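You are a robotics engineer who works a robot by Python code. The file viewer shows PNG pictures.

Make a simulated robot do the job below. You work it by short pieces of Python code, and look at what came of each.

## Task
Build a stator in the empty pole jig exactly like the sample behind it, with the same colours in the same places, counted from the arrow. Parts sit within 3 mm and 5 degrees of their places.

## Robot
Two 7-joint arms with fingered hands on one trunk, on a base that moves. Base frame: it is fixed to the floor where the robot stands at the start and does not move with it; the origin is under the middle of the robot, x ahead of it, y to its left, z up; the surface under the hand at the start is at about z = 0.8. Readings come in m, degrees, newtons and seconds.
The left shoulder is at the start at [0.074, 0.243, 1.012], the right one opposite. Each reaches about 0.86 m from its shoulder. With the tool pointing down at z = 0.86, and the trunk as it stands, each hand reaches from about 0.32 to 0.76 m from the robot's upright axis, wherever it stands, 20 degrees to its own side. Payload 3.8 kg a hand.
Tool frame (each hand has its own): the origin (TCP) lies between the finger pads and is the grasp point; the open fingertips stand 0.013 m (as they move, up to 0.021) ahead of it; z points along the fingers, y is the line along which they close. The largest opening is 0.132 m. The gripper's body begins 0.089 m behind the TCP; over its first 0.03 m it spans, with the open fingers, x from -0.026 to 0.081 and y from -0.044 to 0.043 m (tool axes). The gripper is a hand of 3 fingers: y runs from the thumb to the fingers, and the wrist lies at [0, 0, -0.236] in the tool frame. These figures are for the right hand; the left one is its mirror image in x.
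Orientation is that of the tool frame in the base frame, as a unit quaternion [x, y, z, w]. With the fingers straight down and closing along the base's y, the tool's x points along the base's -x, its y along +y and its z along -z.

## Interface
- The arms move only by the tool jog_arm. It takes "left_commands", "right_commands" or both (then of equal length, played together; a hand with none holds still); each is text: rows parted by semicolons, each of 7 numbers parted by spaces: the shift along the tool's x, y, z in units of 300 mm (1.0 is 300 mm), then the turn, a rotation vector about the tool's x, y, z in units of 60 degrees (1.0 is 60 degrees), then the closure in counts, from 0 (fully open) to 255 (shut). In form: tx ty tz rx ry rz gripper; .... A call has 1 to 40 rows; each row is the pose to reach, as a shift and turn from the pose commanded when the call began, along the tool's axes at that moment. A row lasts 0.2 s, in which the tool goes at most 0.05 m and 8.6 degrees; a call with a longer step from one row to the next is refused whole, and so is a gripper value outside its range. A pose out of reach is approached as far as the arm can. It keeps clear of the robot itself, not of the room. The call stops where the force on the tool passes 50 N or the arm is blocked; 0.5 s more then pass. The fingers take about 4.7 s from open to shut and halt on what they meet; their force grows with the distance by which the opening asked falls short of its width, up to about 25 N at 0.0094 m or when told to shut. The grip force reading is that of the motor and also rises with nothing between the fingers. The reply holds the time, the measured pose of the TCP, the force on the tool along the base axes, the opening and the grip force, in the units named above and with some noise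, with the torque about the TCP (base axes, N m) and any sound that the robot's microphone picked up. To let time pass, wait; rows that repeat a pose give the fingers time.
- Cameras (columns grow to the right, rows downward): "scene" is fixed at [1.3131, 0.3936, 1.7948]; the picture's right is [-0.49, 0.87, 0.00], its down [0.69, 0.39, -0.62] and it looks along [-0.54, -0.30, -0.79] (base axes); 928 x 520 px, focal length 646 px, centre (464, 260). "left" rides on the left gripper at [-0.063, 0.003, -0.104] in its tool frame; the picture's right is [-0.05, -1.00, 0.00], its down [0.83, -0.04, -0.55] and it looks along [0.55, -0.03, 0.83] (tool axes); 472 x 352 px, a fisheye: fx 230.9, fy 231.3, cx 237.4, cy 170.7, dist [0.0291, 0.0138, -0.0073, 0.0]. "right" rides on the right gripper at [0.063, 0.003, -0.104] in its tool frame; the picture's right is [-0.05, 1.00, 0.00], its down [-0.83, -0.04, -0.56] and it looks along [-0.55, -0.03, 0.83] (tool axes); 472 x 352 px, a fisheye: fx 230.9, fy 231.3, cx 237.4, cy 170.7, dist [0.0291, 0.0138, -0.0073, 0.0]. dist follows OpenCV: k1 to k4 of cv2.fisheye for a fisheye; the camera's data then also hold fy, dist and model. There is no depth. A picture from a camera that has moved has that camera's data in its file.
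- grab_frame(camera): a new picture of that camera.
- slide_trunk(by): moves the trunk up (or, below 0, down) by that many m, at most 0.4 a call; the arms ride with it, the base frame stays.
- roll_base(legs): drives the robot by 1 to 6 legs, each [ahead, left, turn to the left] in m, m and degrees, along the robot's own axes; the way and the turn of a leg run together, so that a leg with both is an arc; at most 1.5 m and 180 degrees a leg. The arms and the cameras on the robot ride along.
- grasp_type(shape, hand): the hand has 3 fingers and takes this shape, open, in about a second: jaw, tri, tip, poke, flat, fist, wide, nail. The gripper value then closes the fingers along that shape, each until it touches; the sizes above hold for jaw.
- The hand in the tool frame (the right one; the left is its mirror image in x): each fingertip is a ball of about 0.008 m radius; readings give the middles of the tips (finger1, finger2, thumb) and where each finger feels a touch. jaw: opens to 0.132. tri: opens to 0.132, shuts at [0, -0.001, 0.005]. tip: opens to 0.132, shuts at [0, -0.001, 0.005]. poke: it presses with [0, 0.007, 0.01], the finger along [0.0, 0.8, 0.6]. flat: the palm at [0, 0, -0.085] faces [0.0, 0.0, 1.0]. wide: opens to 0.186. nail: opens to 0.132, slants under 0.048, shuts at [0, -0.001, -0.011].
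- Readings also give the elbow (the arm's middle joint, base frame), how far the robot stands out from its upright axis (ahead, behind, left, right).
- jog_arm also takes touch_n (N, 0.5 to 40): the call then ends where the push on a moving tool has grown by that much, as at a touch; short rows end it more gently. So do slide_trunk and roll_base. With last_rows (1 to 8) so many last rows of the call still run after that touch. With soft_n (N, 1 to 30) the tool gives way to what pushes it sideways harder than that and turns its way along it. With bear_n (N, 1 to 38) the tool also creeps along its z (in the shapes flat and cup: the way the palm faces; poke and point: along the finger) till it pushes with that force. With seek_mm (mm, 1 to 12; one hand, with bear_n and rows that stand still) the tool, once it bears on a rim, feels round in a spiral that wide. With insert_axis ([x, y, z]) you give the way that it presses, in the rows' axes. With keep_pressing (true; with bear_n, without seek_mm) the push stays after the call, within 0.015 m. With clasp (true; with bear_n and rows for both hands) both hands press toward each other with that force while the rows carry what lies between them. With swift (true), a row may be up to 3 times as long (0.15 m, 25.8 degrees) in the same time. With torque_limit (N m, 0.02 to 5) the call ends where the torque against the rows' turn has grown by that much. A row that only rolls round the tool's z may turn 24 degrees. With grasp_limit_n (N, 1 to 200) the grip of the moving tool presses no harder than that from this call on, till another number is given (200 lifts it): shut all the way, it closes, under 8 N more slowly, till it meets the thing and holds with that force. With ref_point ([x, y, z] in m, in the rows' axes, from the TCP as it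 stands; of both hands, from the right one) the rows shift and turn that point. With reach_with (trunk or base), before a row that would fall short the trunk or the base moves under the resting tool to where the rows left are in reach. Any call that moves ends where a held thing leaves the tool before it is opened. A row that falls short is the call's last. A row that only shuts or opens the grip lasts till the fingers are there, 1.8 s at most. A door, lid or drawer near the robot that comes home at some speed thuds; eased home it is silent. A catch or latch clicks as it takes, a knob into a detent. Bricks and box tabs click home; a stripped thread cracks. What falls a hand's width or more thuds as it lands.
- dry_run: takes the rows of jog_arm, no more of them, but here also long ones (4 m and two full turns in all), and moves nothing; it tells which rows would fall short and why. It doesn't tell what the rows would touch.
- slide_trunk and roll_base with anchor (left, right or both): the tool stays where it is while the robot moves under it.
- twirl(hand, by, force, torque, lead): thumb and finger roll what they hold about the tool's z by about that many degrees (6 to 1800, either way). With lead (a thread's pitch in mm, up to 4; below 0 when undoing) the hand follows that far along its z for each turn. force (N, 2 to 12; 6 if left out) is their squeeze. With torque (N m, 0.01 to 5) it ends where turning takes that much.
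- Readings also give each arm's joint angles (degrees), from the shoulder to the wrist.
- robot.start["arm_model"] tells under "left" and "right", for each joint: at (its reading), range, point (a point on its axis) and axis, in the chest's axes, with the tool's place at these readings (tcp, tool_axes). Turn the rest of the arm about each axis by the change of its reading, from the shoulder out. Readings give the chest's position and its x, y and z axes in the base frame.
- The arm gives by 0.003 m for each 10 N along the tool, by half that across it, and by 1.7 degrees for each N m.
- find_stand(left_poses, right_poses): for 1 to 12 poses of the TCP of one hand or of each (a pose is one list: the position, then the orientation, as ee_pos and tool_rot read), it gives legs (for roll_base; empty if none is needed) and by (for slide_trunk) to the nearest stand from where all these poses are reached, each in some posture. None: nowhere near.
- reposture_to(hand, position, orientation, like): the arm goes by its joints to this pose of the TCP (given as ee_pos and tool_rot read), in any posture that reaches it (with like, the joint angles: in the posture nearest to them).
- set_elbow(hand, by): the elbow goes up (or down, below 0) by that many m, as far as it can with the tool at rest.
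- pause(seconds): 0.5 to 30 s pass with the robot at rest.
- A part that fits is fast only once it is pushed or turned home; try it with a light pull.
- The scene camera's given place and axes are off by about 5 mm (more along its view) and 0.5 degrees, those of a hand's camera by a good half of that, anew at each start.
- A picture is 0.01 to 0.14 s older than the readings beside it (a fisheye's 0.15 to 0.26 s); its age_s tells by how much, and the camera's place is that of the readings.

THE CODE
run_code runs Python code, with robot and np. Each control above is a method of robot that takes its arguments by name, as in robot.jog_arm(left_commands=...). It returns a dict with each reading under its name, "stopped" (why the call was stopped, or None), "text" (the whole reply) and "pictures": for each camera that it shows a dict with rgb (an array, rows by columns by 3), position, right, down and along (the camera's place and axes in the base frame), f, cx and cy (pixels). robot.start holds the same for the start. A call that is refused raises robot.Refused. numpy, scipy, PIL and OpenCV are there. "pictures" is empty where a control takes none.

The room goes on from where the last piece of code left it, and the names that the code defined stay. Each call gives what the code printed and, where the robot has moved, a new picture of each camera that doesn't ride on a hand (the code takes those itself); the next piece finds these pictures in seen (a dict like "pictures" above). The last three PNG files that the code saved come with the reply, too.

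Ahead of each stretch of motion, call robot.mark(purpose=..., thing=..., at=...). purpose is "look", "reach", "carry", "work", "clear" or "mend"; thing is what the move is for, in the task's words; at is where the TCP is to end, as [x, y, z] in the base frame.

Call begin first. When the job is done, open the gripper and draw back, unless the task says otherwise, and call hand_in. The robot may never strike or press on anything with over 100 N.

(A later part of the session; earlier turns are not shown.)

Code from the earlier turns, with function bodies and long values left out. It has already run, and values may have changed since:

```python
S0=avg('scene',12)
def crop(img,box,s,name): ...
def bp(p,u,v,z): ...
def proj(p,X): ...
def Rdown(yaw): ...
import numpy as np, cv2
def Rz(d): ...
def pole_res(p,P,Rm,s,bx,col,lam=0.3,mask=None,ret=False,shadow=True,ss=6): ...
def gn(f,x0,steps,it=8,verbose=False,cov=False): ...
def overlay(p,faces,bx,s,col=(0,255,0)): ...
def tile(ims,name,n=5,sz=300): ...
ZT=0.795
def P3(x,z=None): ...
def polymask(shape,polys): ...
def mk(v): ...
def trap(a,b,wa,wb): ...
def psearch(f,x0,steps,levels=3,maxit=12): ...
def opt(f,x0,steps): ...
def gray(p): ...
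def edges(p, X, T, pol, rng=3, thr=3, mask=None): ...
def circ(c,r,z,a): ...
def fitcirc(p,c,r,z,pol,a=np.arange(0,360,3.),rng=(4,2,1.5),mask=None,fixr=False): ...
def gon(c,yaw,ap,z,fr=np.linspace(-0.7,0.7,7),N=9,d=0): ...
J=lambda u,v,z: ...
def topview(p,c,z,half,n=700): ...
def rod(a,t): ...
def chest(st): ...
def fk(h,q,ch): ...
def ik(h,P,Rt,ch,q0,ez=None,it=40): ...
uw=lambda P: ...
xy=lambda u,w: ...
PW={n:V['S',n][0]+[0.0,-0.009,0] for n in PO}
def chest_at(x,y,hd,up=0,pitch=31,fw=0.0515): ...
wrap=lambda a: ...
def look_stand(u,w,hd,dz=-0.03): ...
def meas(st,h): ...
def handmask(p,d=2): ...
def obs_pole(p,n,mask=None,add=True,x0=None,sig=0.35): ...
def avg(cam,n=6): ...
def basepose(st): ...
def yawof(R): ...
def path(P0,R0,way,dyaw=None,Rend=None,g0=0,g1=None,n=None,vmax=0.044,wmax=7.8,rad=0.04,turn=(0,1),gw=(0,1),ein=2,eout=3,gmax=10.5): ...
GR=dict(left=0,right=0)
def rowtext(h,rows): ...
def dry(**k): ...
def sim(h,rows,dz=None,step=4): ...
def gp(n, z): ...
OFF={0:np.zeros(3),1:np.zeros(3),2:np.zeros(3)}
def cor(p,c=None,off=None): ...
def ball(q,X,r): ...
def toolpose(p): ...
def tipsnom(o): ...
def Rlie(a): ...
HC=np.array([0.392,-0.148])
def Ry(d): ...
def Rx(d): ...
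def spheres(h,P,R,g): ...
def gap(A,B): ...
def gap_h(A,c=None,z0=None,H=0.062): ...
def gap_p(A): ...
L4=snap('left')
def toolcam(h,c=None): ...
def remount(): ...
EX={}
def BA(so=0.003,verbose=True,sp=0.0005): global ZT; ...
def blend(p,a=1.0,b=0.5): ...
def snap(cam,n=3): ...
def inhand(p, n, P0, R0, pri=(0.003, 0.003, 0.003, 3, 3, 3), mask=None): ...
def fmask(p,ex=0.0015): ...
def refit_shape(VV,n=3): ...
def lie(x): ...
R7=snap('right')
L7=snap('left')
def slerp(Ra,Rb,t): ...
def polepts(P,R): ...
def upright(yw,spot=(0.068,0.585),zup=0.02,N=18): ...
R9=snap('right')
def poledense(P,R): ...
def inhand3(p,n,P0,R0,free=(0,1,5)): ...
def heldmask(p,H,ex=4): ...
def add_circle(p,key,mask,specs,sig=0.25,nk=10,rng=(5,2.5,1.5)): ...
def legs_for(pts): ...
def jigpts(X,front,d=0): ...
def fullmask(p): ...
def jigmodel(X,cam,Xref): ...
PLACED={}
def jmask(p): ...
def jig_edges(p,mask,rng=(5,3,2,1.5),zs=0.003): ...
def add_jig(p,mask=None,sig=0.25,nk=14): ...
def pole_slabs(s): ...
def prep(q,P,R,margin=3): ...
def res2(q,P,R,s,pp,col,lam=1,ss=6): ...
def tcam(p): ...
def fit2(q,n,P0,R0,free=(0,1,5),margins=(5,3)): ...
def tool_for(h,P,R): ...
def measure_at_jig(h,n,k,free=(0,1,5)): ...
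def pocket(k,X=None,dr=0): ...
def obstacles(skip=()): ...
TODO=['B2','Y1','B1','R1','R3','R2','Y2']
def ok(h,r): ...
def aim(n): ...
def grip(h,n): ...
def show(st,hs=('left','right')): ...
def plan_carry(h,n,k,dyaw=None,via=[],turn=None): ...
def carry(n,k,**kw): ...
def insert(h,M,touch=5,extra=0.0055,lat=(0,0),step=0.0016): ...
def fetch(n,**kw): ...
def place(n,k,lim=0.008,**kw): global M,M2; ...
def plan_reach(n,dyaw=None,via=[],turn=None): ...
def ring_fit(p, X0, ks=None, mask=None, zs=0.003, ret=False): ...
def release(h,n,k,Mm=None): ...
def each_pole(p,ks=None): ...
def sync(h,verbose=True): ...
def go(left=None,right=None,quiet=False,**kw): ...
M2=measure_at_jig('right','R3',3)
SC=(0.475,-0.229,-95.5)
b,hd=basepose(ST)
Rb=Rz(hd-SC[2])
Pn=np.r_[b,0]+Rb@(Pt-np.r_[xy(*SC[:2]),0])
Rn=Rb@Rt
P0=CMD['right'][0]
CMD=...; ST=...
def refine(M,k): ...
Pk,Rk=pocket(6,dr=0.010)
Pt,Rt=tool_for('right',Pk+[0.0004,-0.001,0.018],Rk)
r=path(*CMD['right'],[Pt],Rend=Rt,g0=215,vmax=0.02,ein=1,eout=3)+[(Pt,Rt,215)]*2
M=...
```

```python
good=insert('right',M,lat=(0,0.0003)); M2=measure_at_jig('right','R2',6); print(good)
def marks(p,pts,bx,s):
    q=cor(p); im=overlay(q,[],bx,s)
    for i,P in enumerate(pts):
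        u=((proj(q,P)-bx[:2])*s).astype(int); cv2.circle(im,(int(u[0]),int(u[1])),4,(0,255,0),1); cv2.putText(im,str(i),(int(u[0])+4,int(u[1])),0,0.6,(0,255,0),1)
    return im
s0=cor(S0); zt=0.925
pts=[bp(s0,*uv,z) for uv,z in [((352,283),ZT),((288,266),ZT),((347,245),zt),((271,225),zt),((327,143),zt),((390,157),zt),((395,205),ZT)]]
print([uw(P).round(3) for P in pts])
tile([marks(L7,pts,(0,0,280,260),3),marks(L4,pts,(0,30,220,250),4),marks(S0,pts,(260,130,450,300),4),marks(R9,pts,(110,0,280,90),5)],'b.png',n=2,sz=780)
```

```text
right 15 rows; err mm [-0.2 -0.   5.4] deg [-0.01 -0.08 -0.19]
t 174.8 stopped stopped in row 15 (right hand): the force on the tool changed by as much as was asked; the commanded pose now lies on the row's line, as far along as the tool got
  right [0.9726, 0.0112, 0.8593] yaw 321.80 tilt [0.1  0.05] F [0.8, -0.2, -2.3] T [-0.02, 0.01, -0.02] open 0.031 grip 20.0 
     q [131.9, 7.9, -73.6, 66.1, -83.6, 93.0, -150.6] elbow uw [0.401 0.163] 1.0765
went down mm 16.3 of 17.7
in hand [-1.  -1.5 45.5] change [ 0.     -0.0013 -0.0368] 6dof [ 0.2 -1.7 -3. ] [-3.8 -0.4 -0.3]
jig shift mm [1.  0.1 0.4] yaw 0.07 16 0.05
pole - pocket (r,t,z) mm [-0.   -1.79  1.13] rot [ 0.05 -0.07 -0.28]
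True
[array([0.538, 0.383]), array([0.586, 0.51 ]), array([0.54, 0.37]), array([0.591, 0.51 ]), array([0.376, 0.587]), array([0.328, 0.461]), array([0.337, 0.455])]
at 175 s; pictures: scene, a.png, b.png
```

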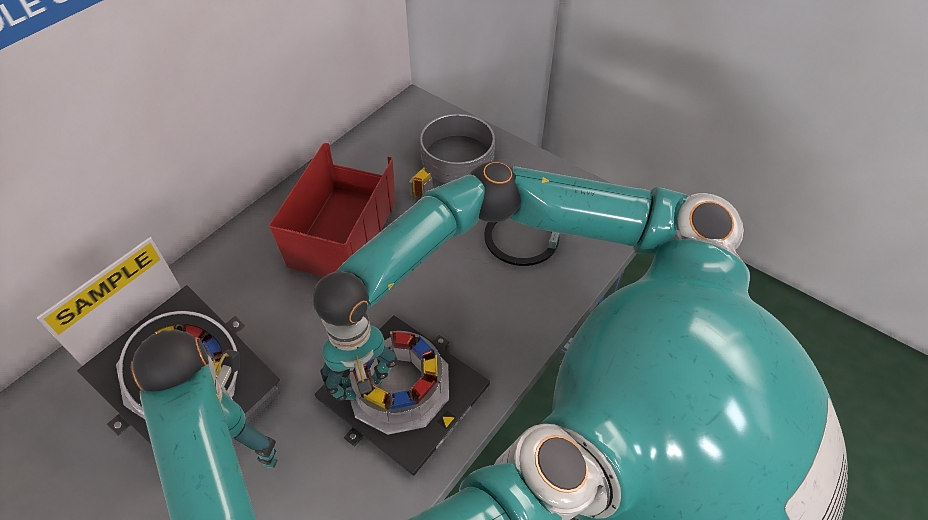

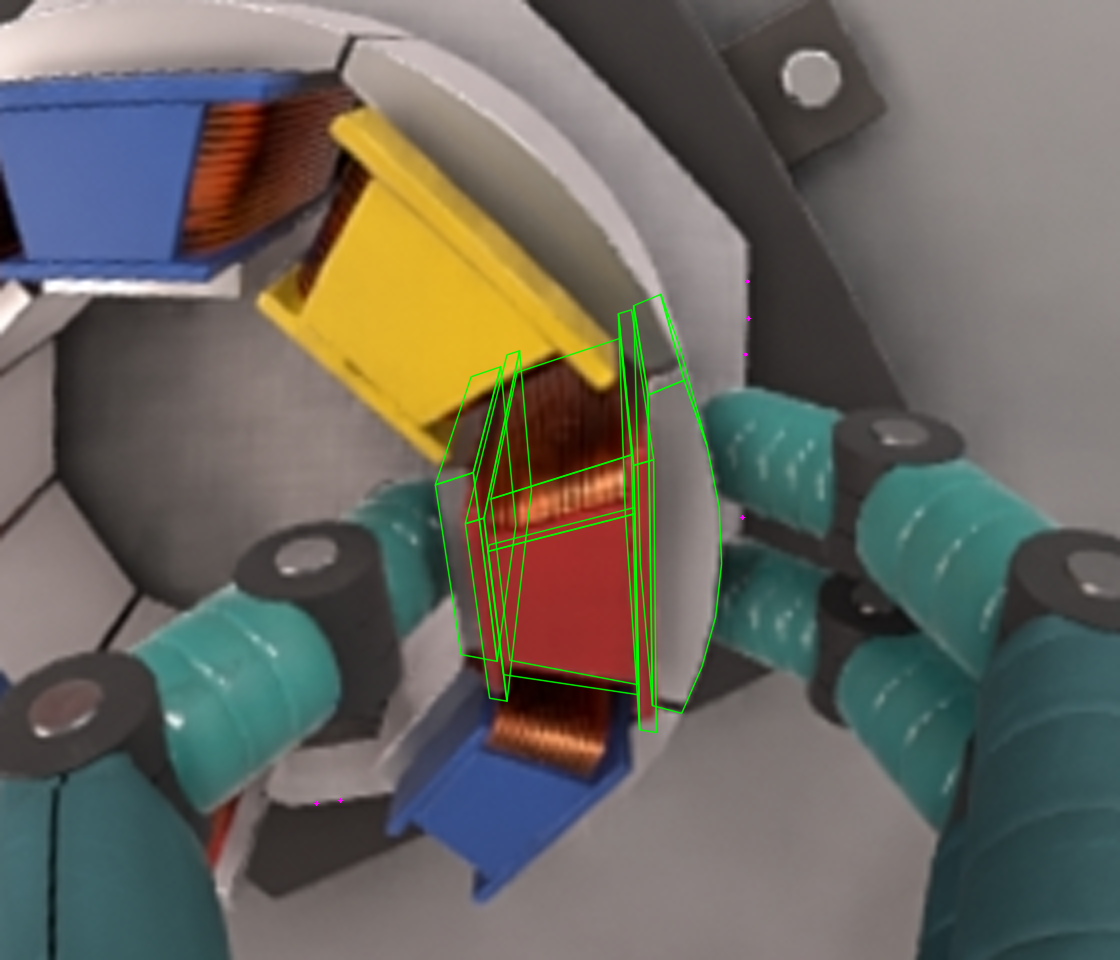

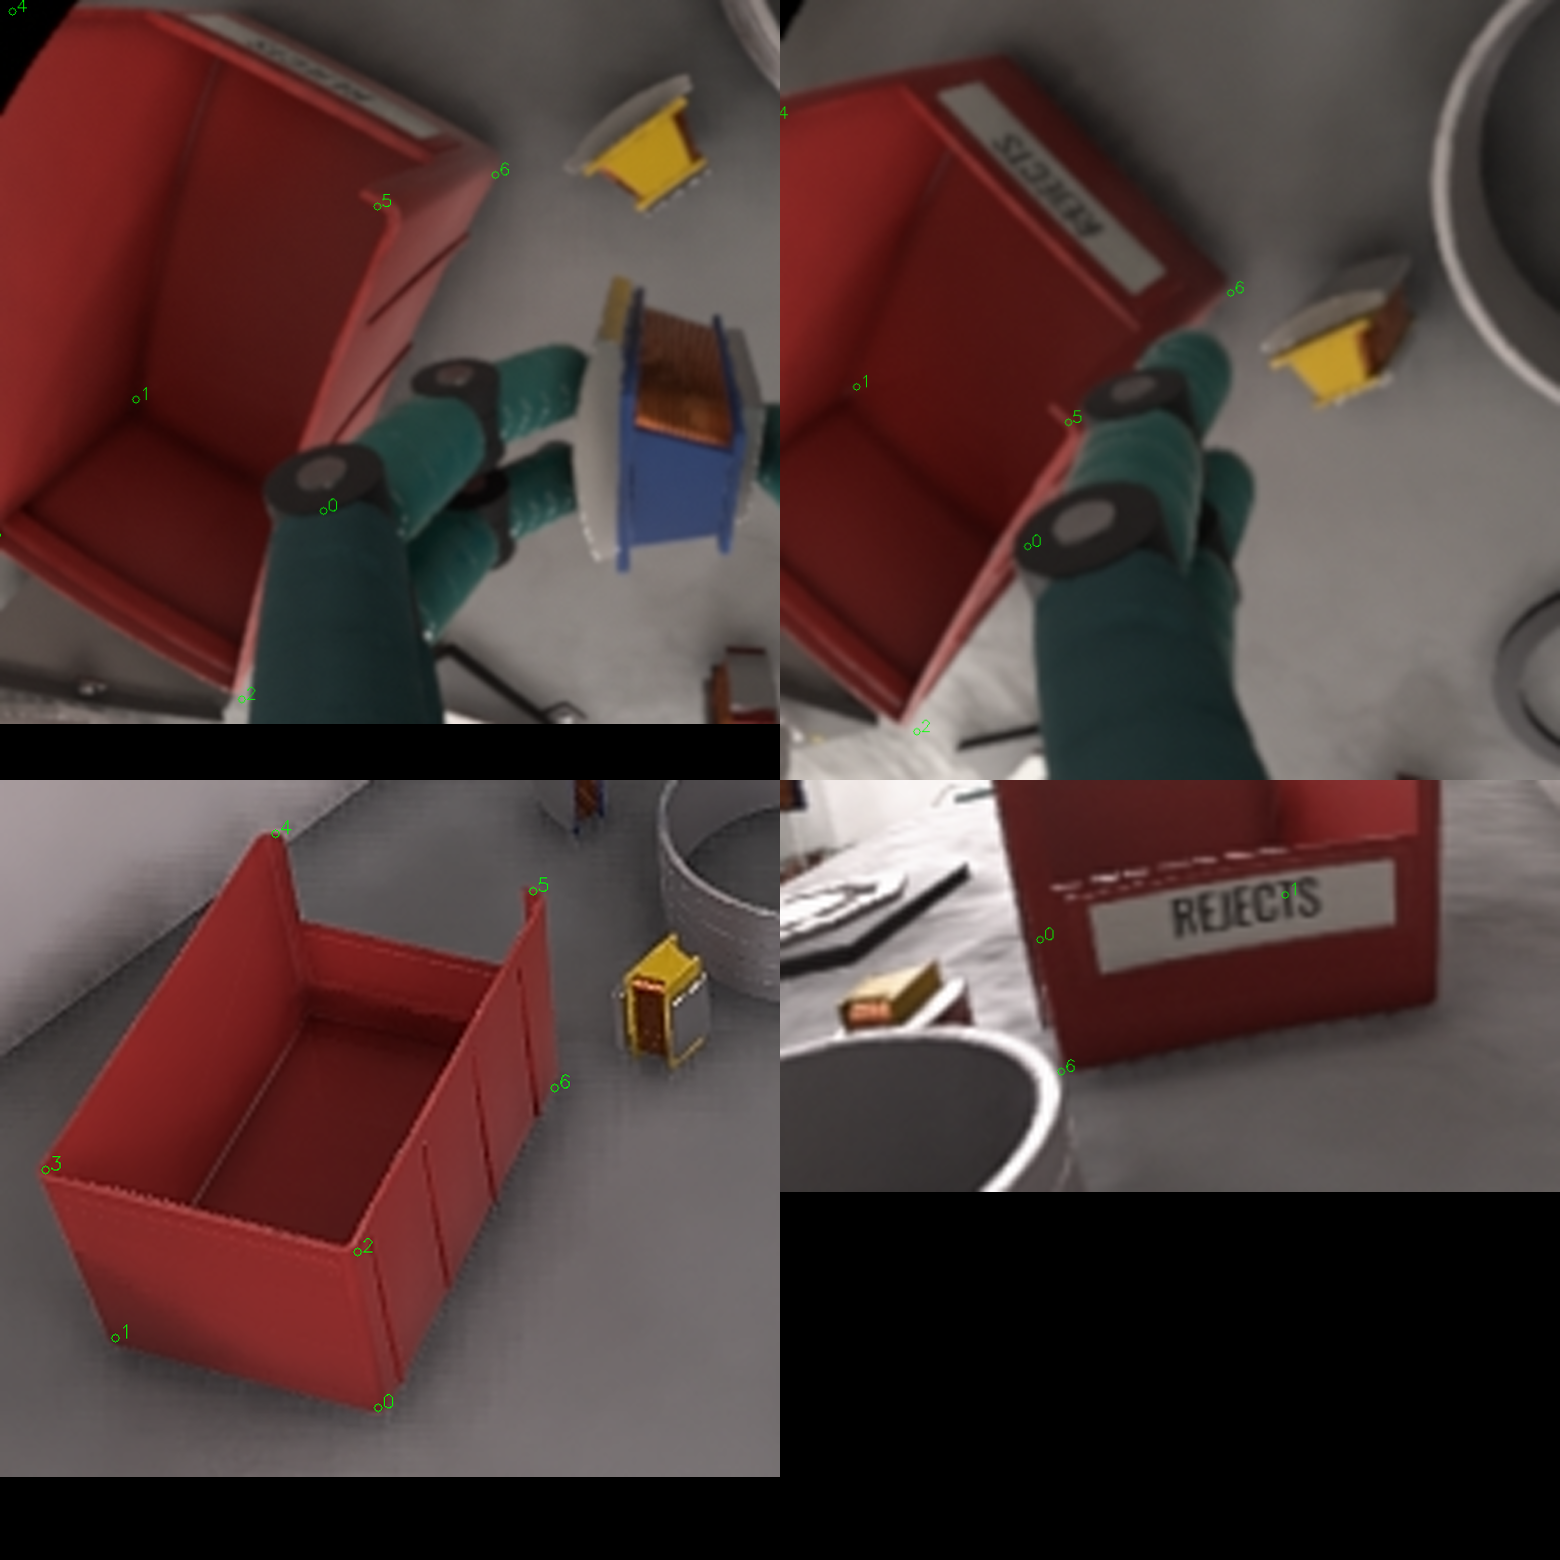

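```python
bc=[xy(0.324,0.452),xy(0.54,0.366),xy(0.595,0.512),xy(0.374,0.59)]
BIN=np.array([np.r_[bc[i]+(bc[(i+1)%4]-bc[i])*t,z] for i in range(4) for t in np.linspace(0,1,30) for z in np.linspace(ZT,0.925,16)])
HC=EX['hous'][:2].copy(); HOUS=np.vstack([circ(HC,0.0805,z,np.arange(0,360,4.)) for z in np.linspace(ZT,ZT+0.062,8)])
def obstacles(skip=()):
    pts=[poledense(*pocket(k))[0] for k in PLACED if k not in skip]+[poledense(P3(PW[n]),Rz(PW[n][2]))[0] for n in TODO if n not in skip]+[BIN]+([] if 'hous' in skip else [HOUS])
    pts=np.vstack(pts); return pts,np.zeros(len(pts))
CMD['right']=(CMD['right'][0],CMD['right'][1])
release('right','R2',6)
via=[np.r_[xy(0.33,0.30),0.925]]
r=plan_reach('Y2',via=via,turn=(0.07,0.8)); print(ok('right',r)); sim('right',r,step=3)
O=obstacles(skip=('Y2',)); print([round(gap(spheres('right',gp('Y2',ZT+z),Rdown(PW['Y2'][2]),148),O),3) for z in (0.088,0.06,0.045)])
```

```text
released 0.0481 [0.2, -0.3, -1.0]
clear mm [7, 21, 37, 37, 41, 55, 59, 60, 64, 67, 67, 57, 35, 12, 22, 27, 25, 25, 25]
True
0 [ 133.    8.  -73.   65.  -83.   94. -151.] 0.0 tcp [0.698 0.194] 0.871 el [0.401 0.161] 1.084
3 [ 134.   20.  -70.   77.  -79.   98. -140.] 0.0 tcp [0.632 0.213] 0.923 el [0.339 0.182] 1.11
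6 [ 129.   40.  -69.   93.  -77.   99. -127.] 0.0 tcp [0.515 0.246] 0.923 el [0.225 0.196] 1.108
9 [ 125.   58.  -68.  100.  -77.  100. -121.] 0.0 tcp [0.398 0.28 ] 0.924 el [0.125 0.174] 1.105
12 [ 122.   64.  -70.   86.  -80.  100. -127.] 0.0 tcp [0.308 0.354] 0.922 el [0.09  0.158] 1.099
15 [ 121.   58.  -72.   64.  -85.   99. -144.] 0.0 tcp [0.278 0.428] 0.897 el [0.122 0.177] 1.085
18 [ 120.   58.  -73.   65.  -85.   98. -143.] 0.0 tcp [0.278 0.428] 0.887 el [0.121 0.177] 1.081
[np.float64(0.027), np.float64(0.025), np.float64(0.018)]
at 176 s; pictures: scene
```

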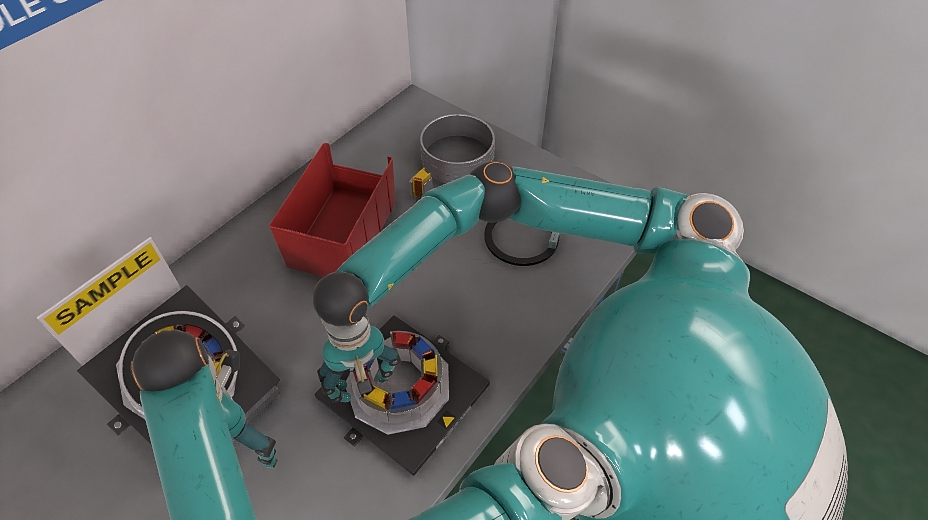

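```python
via=[np.r_[xy(0.285,0.30),0.93]]
if fetch('Y2',via=via,turn=(0.07,0.8)):
    r=plan_carry('right','Y2',4,via=[np.r_[xy(0.32,0.30),0.94]]); print(ok('right',r))
```

```text
clear mm [7, 21, 37, 38, 41, 51, 67, 66, 71, 76, 80, 84, 74, 48, 24, 25, 27, 25, 25, 25]
right 20 rows; err mm [0.8 1.6 1.2] deg [-0.01 -0.11 -0.03]
t 180.1 stopped None
  right [0.524, -0.157, 0.8883] yaw 262.66 tilt [ 0.11 -0.01] F [0.36, -0.32, -0.1] T [0.0, 0.0, 0.01] open 0.0551 grip 0.1 
     q [119.1, 57.7, -70.8, 65.5, -85.7, 98.5, -143.2] elbow uw [0.12  0.176] 1.0763
Y2 seen [  0.5232  -0.1568 263.8355] vs map [-0.0003 -0.0001  1.1426] err 69 free z [ 0.  -0.5 -0.7] cmd-meas [-0.3 -1.7 -0.9]
open 0.0322 F [0.2, 0.4, -0.5] in hand [-1.4 -1.4 45.5] 71 6dof [-0.2 -0.6 -0.9] [ 0.2  0.9 -0.3]
clear mm [24, 24, 23, 31, 56, 76, 83, 78, 73, 67, 62, 45, 31, 20, 11, 10, 8, 7, 7, 7] left hand 0.131
True
at 182 s; pictures: scene, b.png, c.png
```

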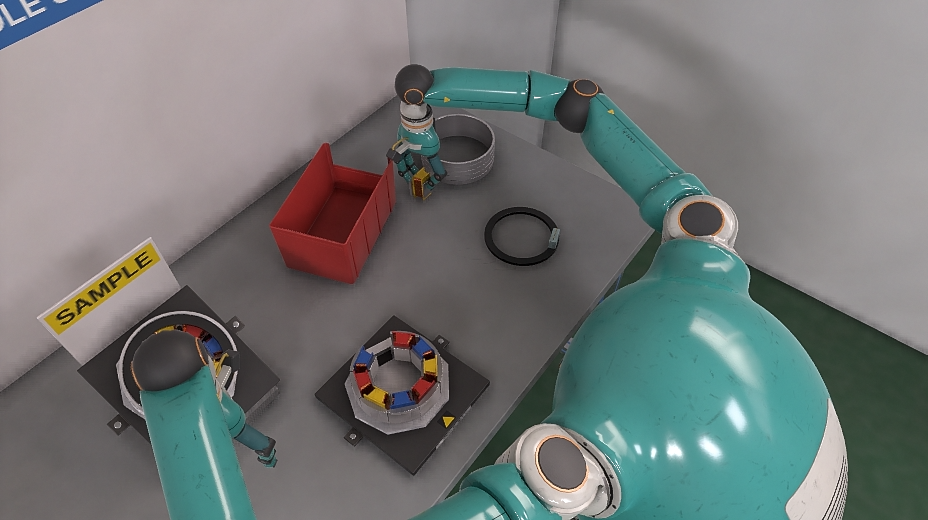

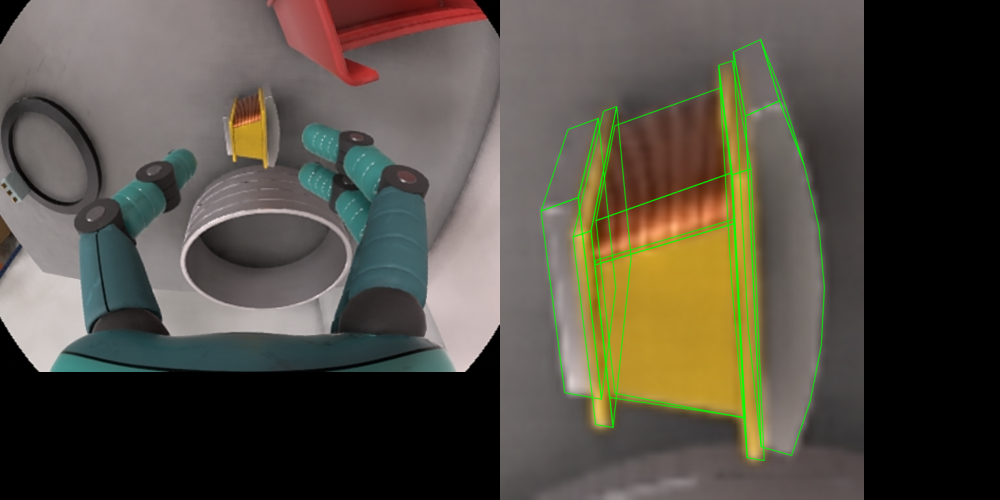

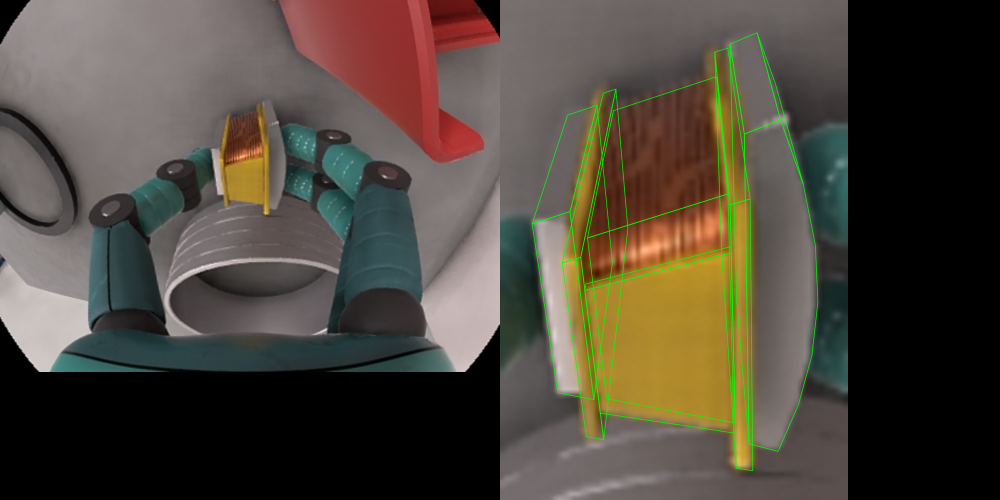

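```python
M=refine(carry('Y2',4,via=[np.r_[xy(0.32,0.30),0.94]]),4)
```

```text
clear mm [24, 24, 23, 31, 56, 76, 83, 78, 73, 67, 62, 45, 31, 20, 11, 10, 8, 7, 7, 7] left hand 0.131
right 20 rows; err mm [-0.1 -0.5 -0.6] deg [0.11 0.38 0.15]
t 186.5 stopped None
  right [0.8973, -0.0138, 0.8753] yaw 242.12 tilt [-0.33  0.08] F [0.26, -0.27, -3.18] T [0.03, 0.01, 0.0] open 0.0314 grip 20.5 
     q [131.9, 21.3, -76.1, 77.2, -79.6, 92.3, -72.8] elbow uw [0.336 0.186] 1.0961
in hand [-1.2 -1.5 45.5] change [-0.      0.0002  0.0827] 6dof [-0.1 -0.8 -1.2] [ 0.1 -0.2 -0.3]
jig shift mm [ 0.1 -0.6 -0.4] yaw 0.11 11 0.08
pole - pocket (r,t,z) mm [10.81 -0.54 18.54] rot [-0.35 -0.11  0.14]
ring vs jig (r,t,z) [-0.03  0.02 -0.07] 104 0.42
final offset [10.83 -0.55 18.57]
at 187 s; pictures: scene, a.png
```

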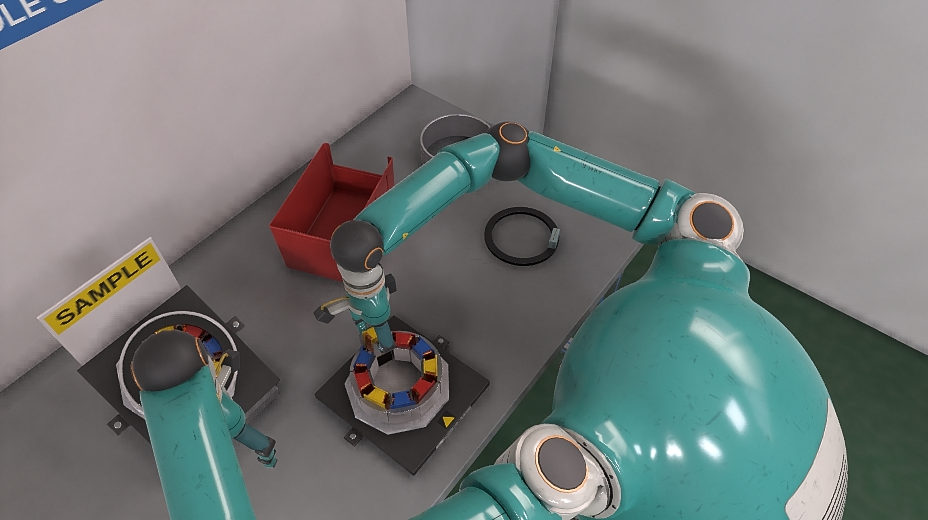

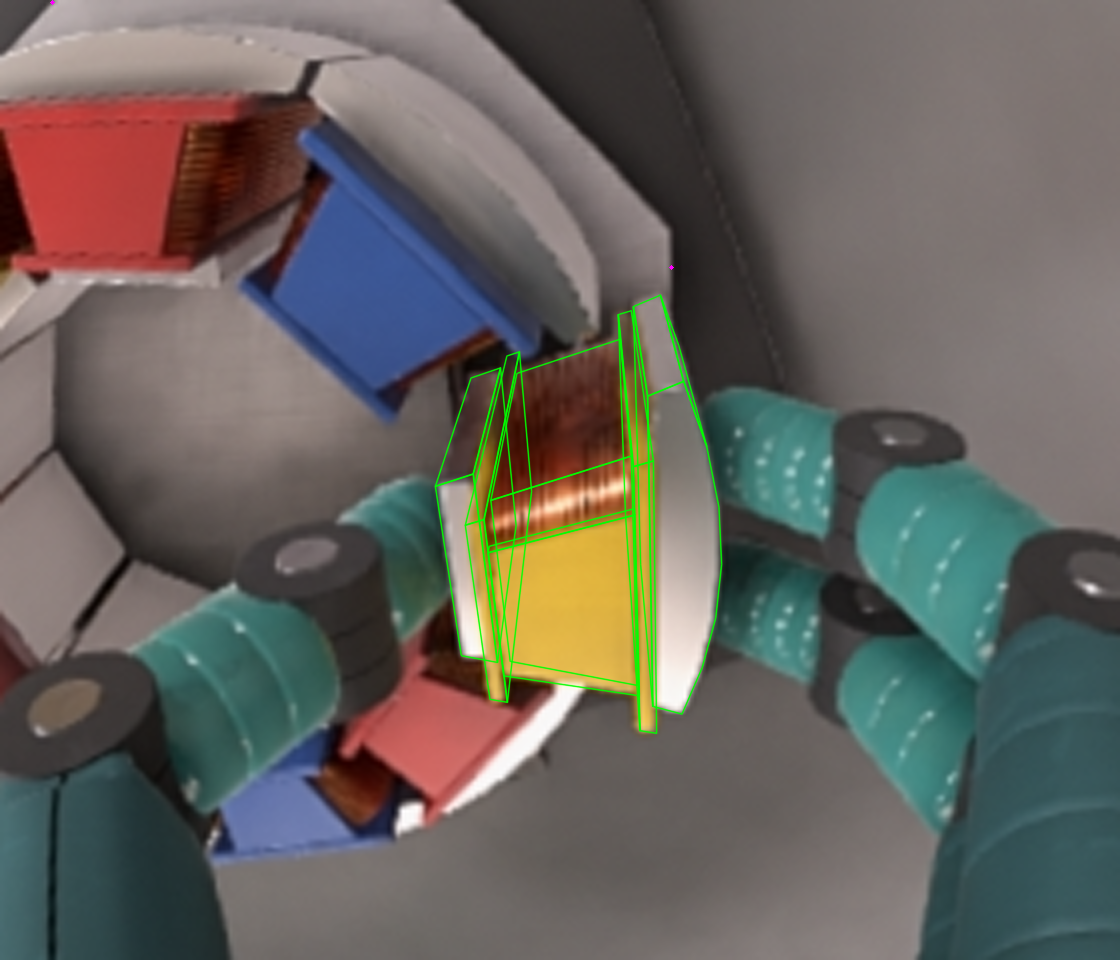

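```python
good=insert('right',M,lat=(0,0.0002)); M2=measure_at_jig('right','Y2',4); print(good)
crop(R7['rgb'],(130,40,350,120),7,'b.png'); crop(R9['rgb'],(0,40,200,210),6,'c.png')
```

```text
right 15 rows; err mm [-0.3 -0.5  5.7] deg [0.12 0.4  0.25]
t 190.1 stopped stopped in row 15 (right hand): the force on the tool changed by as much as was asked; the commanded pose now lies on the row's line, as far along as the tool got
  right [0.9027, -0.0043, 0.8588] yaw 242.12 tilt [-0.33  0.08] F [-1.6, 0.8, -1.7] T [-0.02, 0.0, -0.03] open 0.0314 grip 19.4 
     q [130.6, 20.5, -76.9, 79.0, -80.8, 90.8, -70.8] elbow uw [0.333 0.19 ] 1.0898
went down mm 16.7 of 18.6
in hand [-1.7 -1.5 45.5] change [-0.     -0.0006 -0.7271] 6dof [ 0.1 -2.9 -2.5] [-4.4 -0.7 -0.2]
jig shift mm [0.7 0.2 0.4] yaw -0.03 13 0.06
pole - pocket (r,t,z) mm [ 0.7 -0.4  0.9] rot [-0.35 -0.07 -0.49]
True
at 190 s; pictures: scene, a.png, b.png, c.png
```

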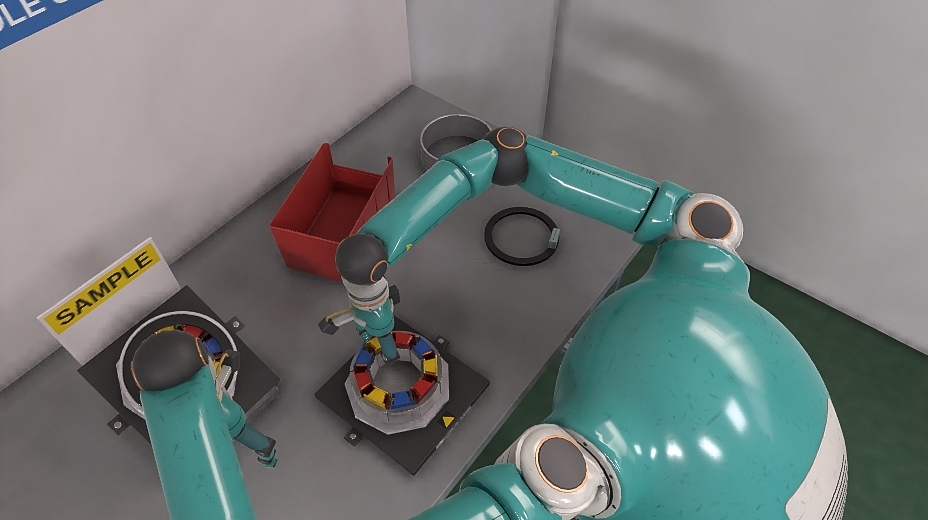

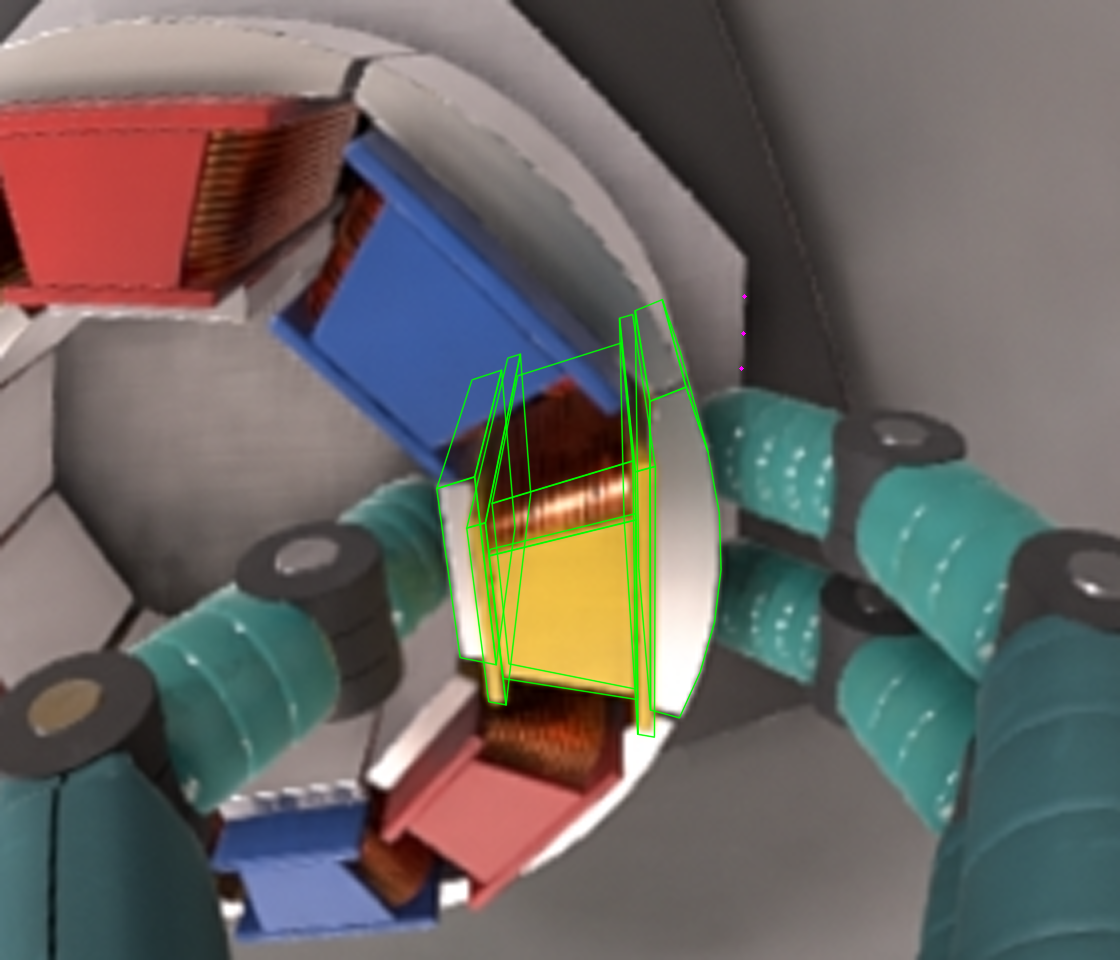

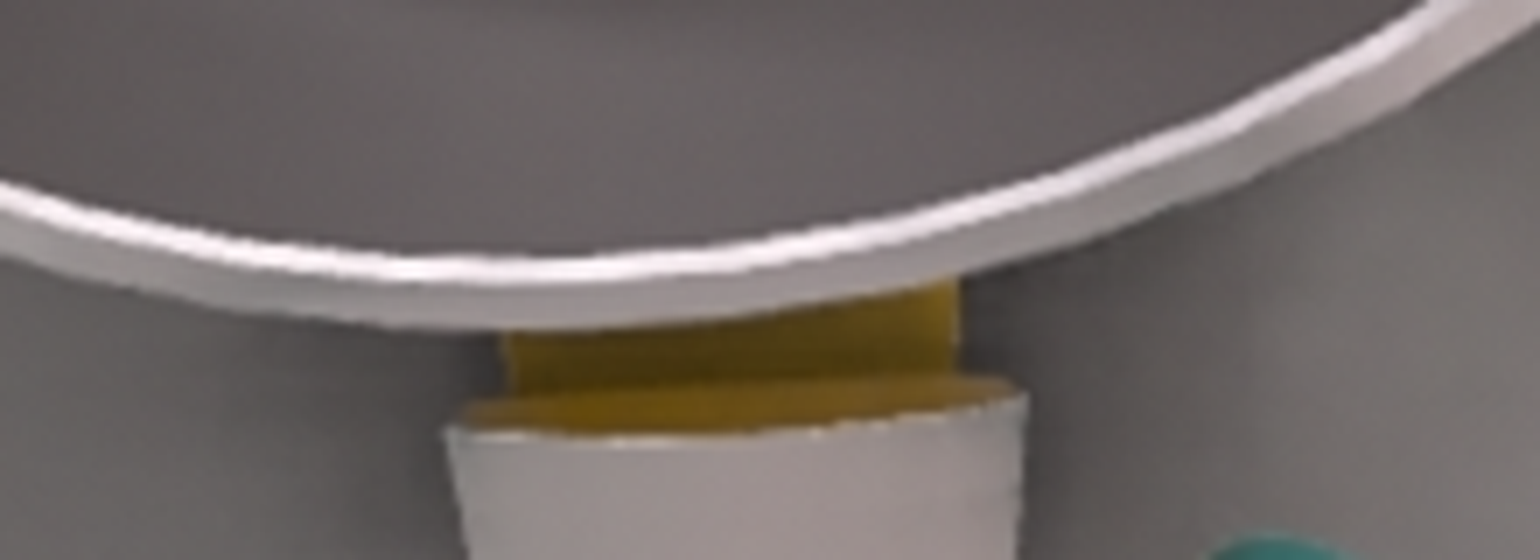

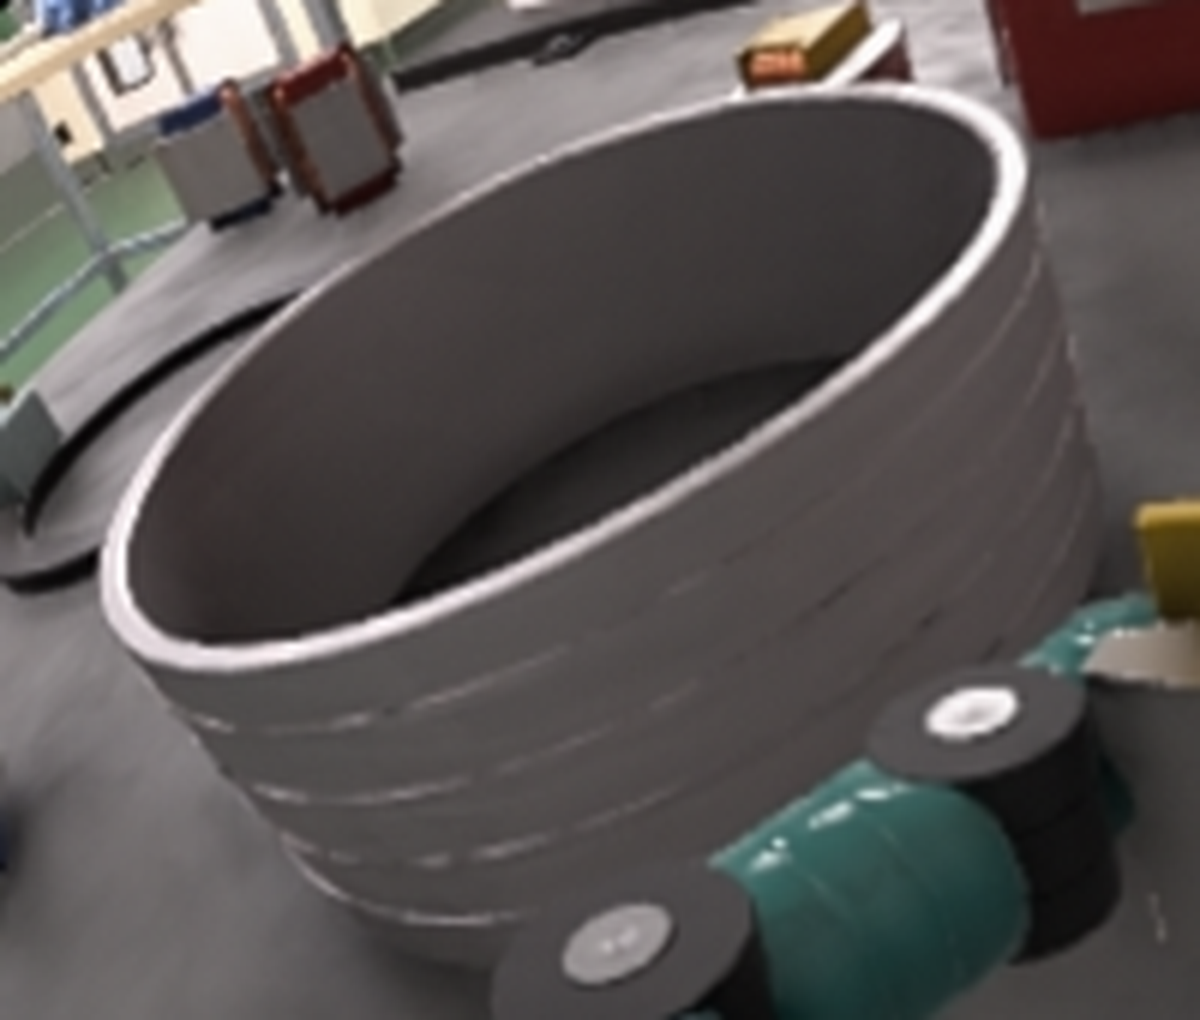

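```python
release('right','Y2',4,M2)
P0=CMD['right'][0]; hov=np.r_[HC,ZT+0.098]; Rt=Rdown(222)
r=path(*CMD['right'],[np.r_[P0[:2],0.925],np.r_[xy(0.27,0.30),0.925],hov+[0,0,0.012],hov],Rend=Rt,g0=162,g1=0,gw=(0.15,1),turn=(0.1,0.9),rad=[0.028,0.08,0.03],vmax=0.042)
O=obstacles(); print([round(gap(spheres('right',*a),O)*1000) for a in r])
if ok('right',r):
    robot.mark(purpose='reach',thing='housing ring',at=np.r_[HC,ZT+0.044].tolist()); go(right=r)
    ST=robot.grasp_type(shape='wide',hand='right'); GR['right']=0; show(ST,['right']); print(ST['right_fingertips']); CMD['right']=sync('right')
    R21=snap('right'); S21=snap('scene'); L21=snap('left')
    tile([R21['rgb'],L21['rgb']],'a.png',n=2,sz=900); crop(S21['rgb'],(325,310,475,450),7,'b.png')
```

```text
released 0.0478 [0.5, -0.6, 0.5]
[6, 19, 39, 40, 50, 68, 73, 79, 84, 90, 94, 73, 51, 48, 65, 50, 37, 32, 24]
right 19 rows; err mm [ 0.8 -1.1  0.3] deg [ 0.1  -0.05 -0.05]
t 195.8 stopped None
  right [0.3929, -0.1499, 0.8974] yaw 221.95 tilt [0.05 0.1 ] F [0.6, 1.1, 0.0] T [0.05, -0.02, -0.03] open 0.1315 grip 0.1 
     q [118.2, 67.0, -72.7, 56.6, -85.2, 99.1, -120.5] elbow uw [0.075 0.151] 1.0844
t 196.7 stopped None
  right [0.3931, -0.1499, 0.8978] yaw 221.84 tilt [-0.1   0.05] F [0.0, -0.2, 0.3] T [0.0, -0.03, 0.01] open 0.1855 grip 0.1 
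     q [118.2, 67.0, -72.7, 56.8, -85.2, 99.0, -120.3] elbow uw [0.075 0.151] 1.0844
[[0.0119, 0.1012, -0.0119], [-0.0125, 0.1017, -0.0121], [-0.0001, -0.1022, -0.016]]
sync: vs mine [-0.5 -0.1  0.3] [0. 0. 0.] vs reading [-0.7  1.  -0.8] [-0.05 -0.1   0.16]
at 197 s; pictures: scene, a.png, b.png
```

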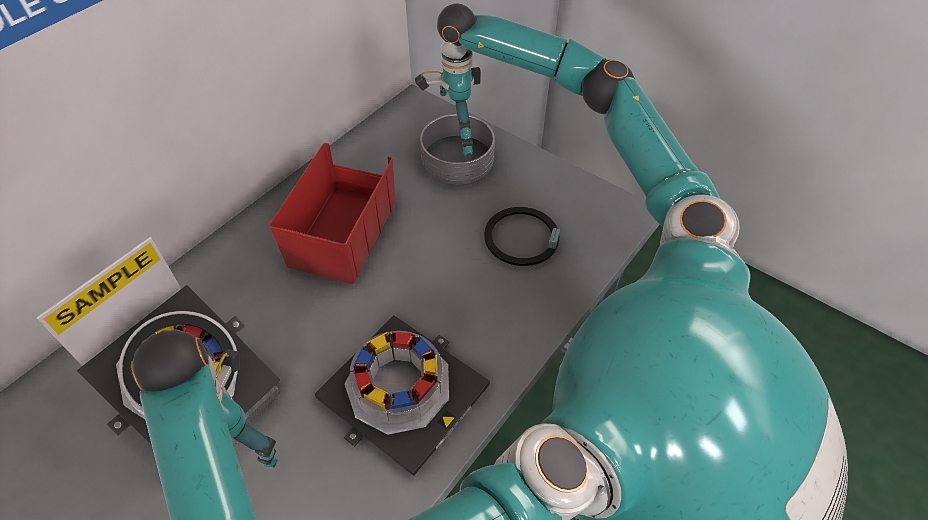

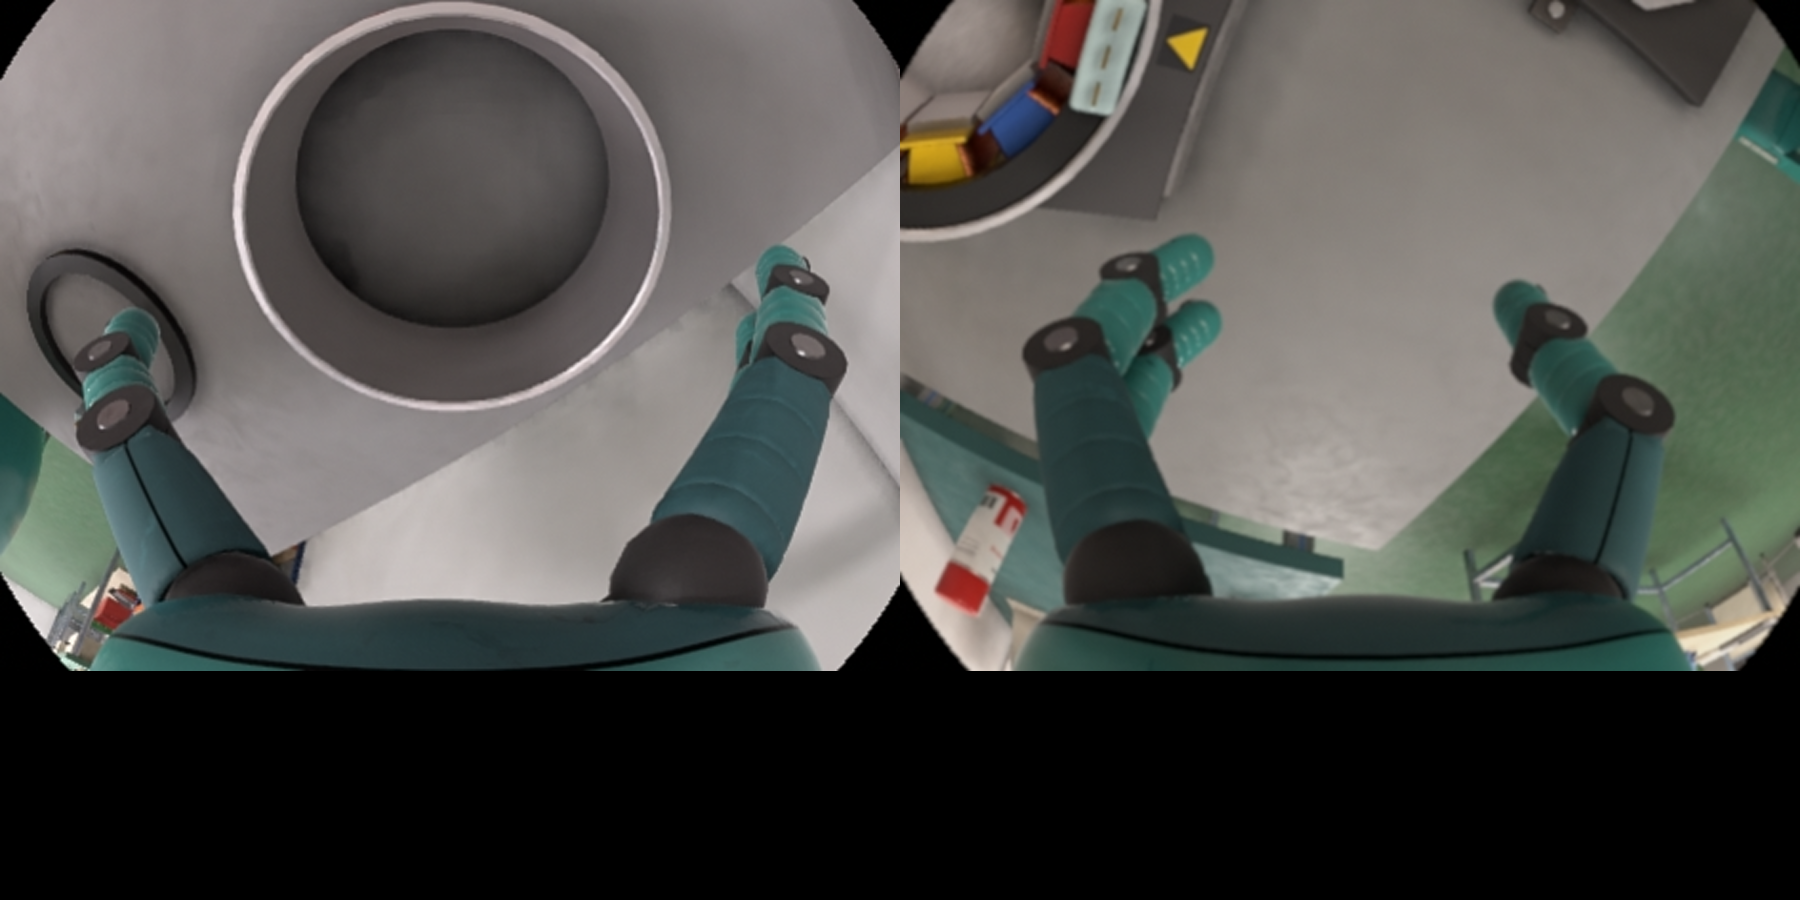

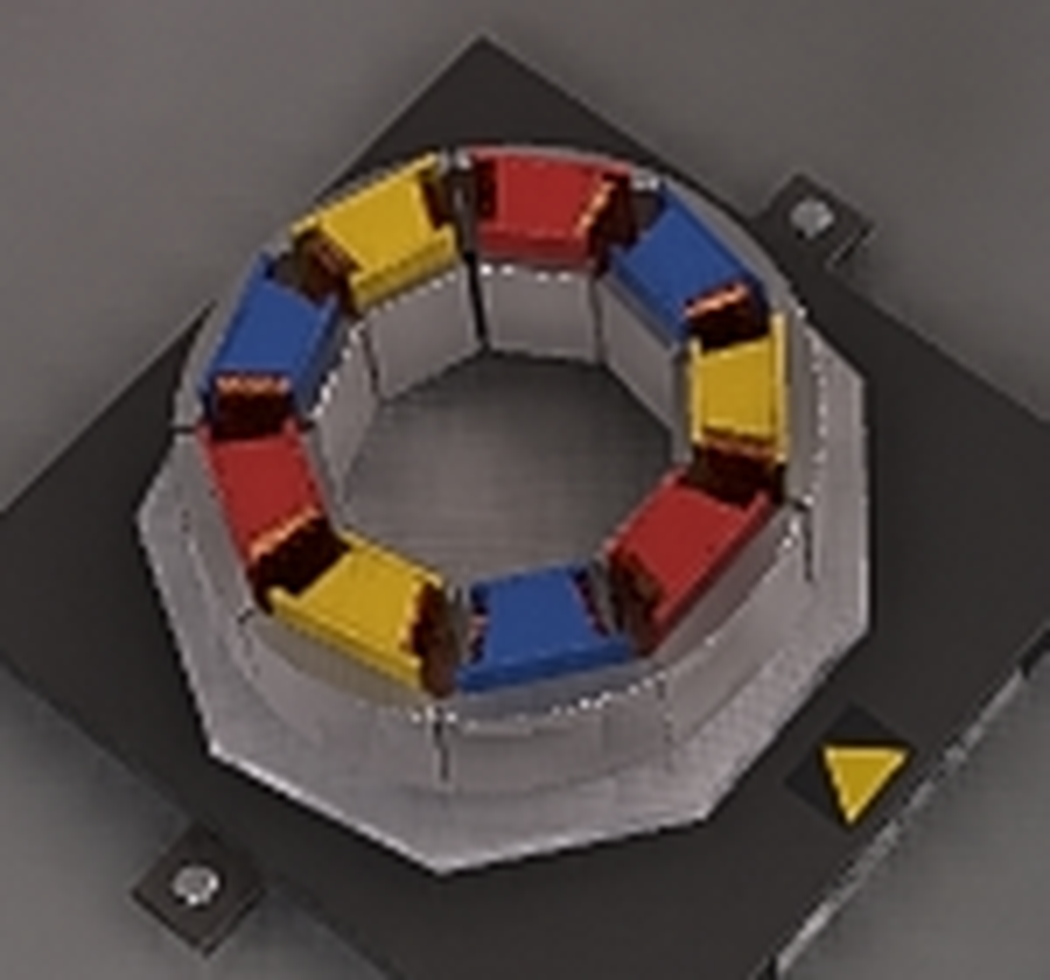

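```python
q=cor(R21); zt=EX['hous'][2]
a=fitcirc(q,HC,0.0803,zt,-1,rng=(5,3,2)); b=fitcirc(q,HC,0.0757,zt,1,rng=(5,3,2)); c=fitcirc(q,HC,0.0757,ZT,1,rng=(5,3,2)); print(a,b,c)
off=CMD['right'][0]-toolpose(R21)[0]; print(off)
tg=np.r_[(a[0][:2]+b[0][:2])/2+off[:2],ZT+0.042]; Rt=Rdown(222); print(tg)
if np.linalg.norm(tg[:2]-HC)<0.004:
    r=path(*CMD['right'],[tg+[0,0,0.03],tg],Rend=Rt,g0=0,vmax=0.018,ein=1,eout=2)+[(tg,Rt,62)]*2
    go(right=r,grasp_limit_n=22); print(ST['right_fingertips'],ST.get('right_touch'))
    R22=snap('right'); tile([R22['rgb']],'a.png',n=1,sz=940)
```

```text
(array([ 0.392 , -0.1503,  0.0808]), np.int64(113), np.float64(0.09)) (array([ 0.393 , -0.1503,  0.0763]), np.int64(120), np.float64(0.27)) (array([ 0.3917, -0.1501,  0.0768]), np.int64(120), np.float64(0.09))
[-0.0006  0.0006 -0.0002]
[ 0.3919 -0.1497  0.8411]
right 7 rows; err mm [-0.9  0.9  2.4] deg [-0.06  0.15 -0.26]
t 199.1 stopped None
  right [0.391, -0.1488, 0.8435] yaw 221.74 tilt [-0.15 -0.06] F [-1.13, -1.11, 3.26] T [-0.09, 0.05, -0.03] open 0.1659 grip 22.1 
     q [112.5, 67.3, -72.8, 60.0, -85.8, 93.1, -119.0] elbow uw [0.066 0.152] 1.0613
[[0.0123, 0.0872, -0.0038], [-0.012, 0.0878, -0.004], [-0.0005, -0.0881, -0.0052]] [[0.0107, 0.0802, -0.0187], [-0.0098, 0.0801, -0.0187], [0.0003, -0.0792, -0.0193]]
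at 199 s; pictures: scene, a.png
```

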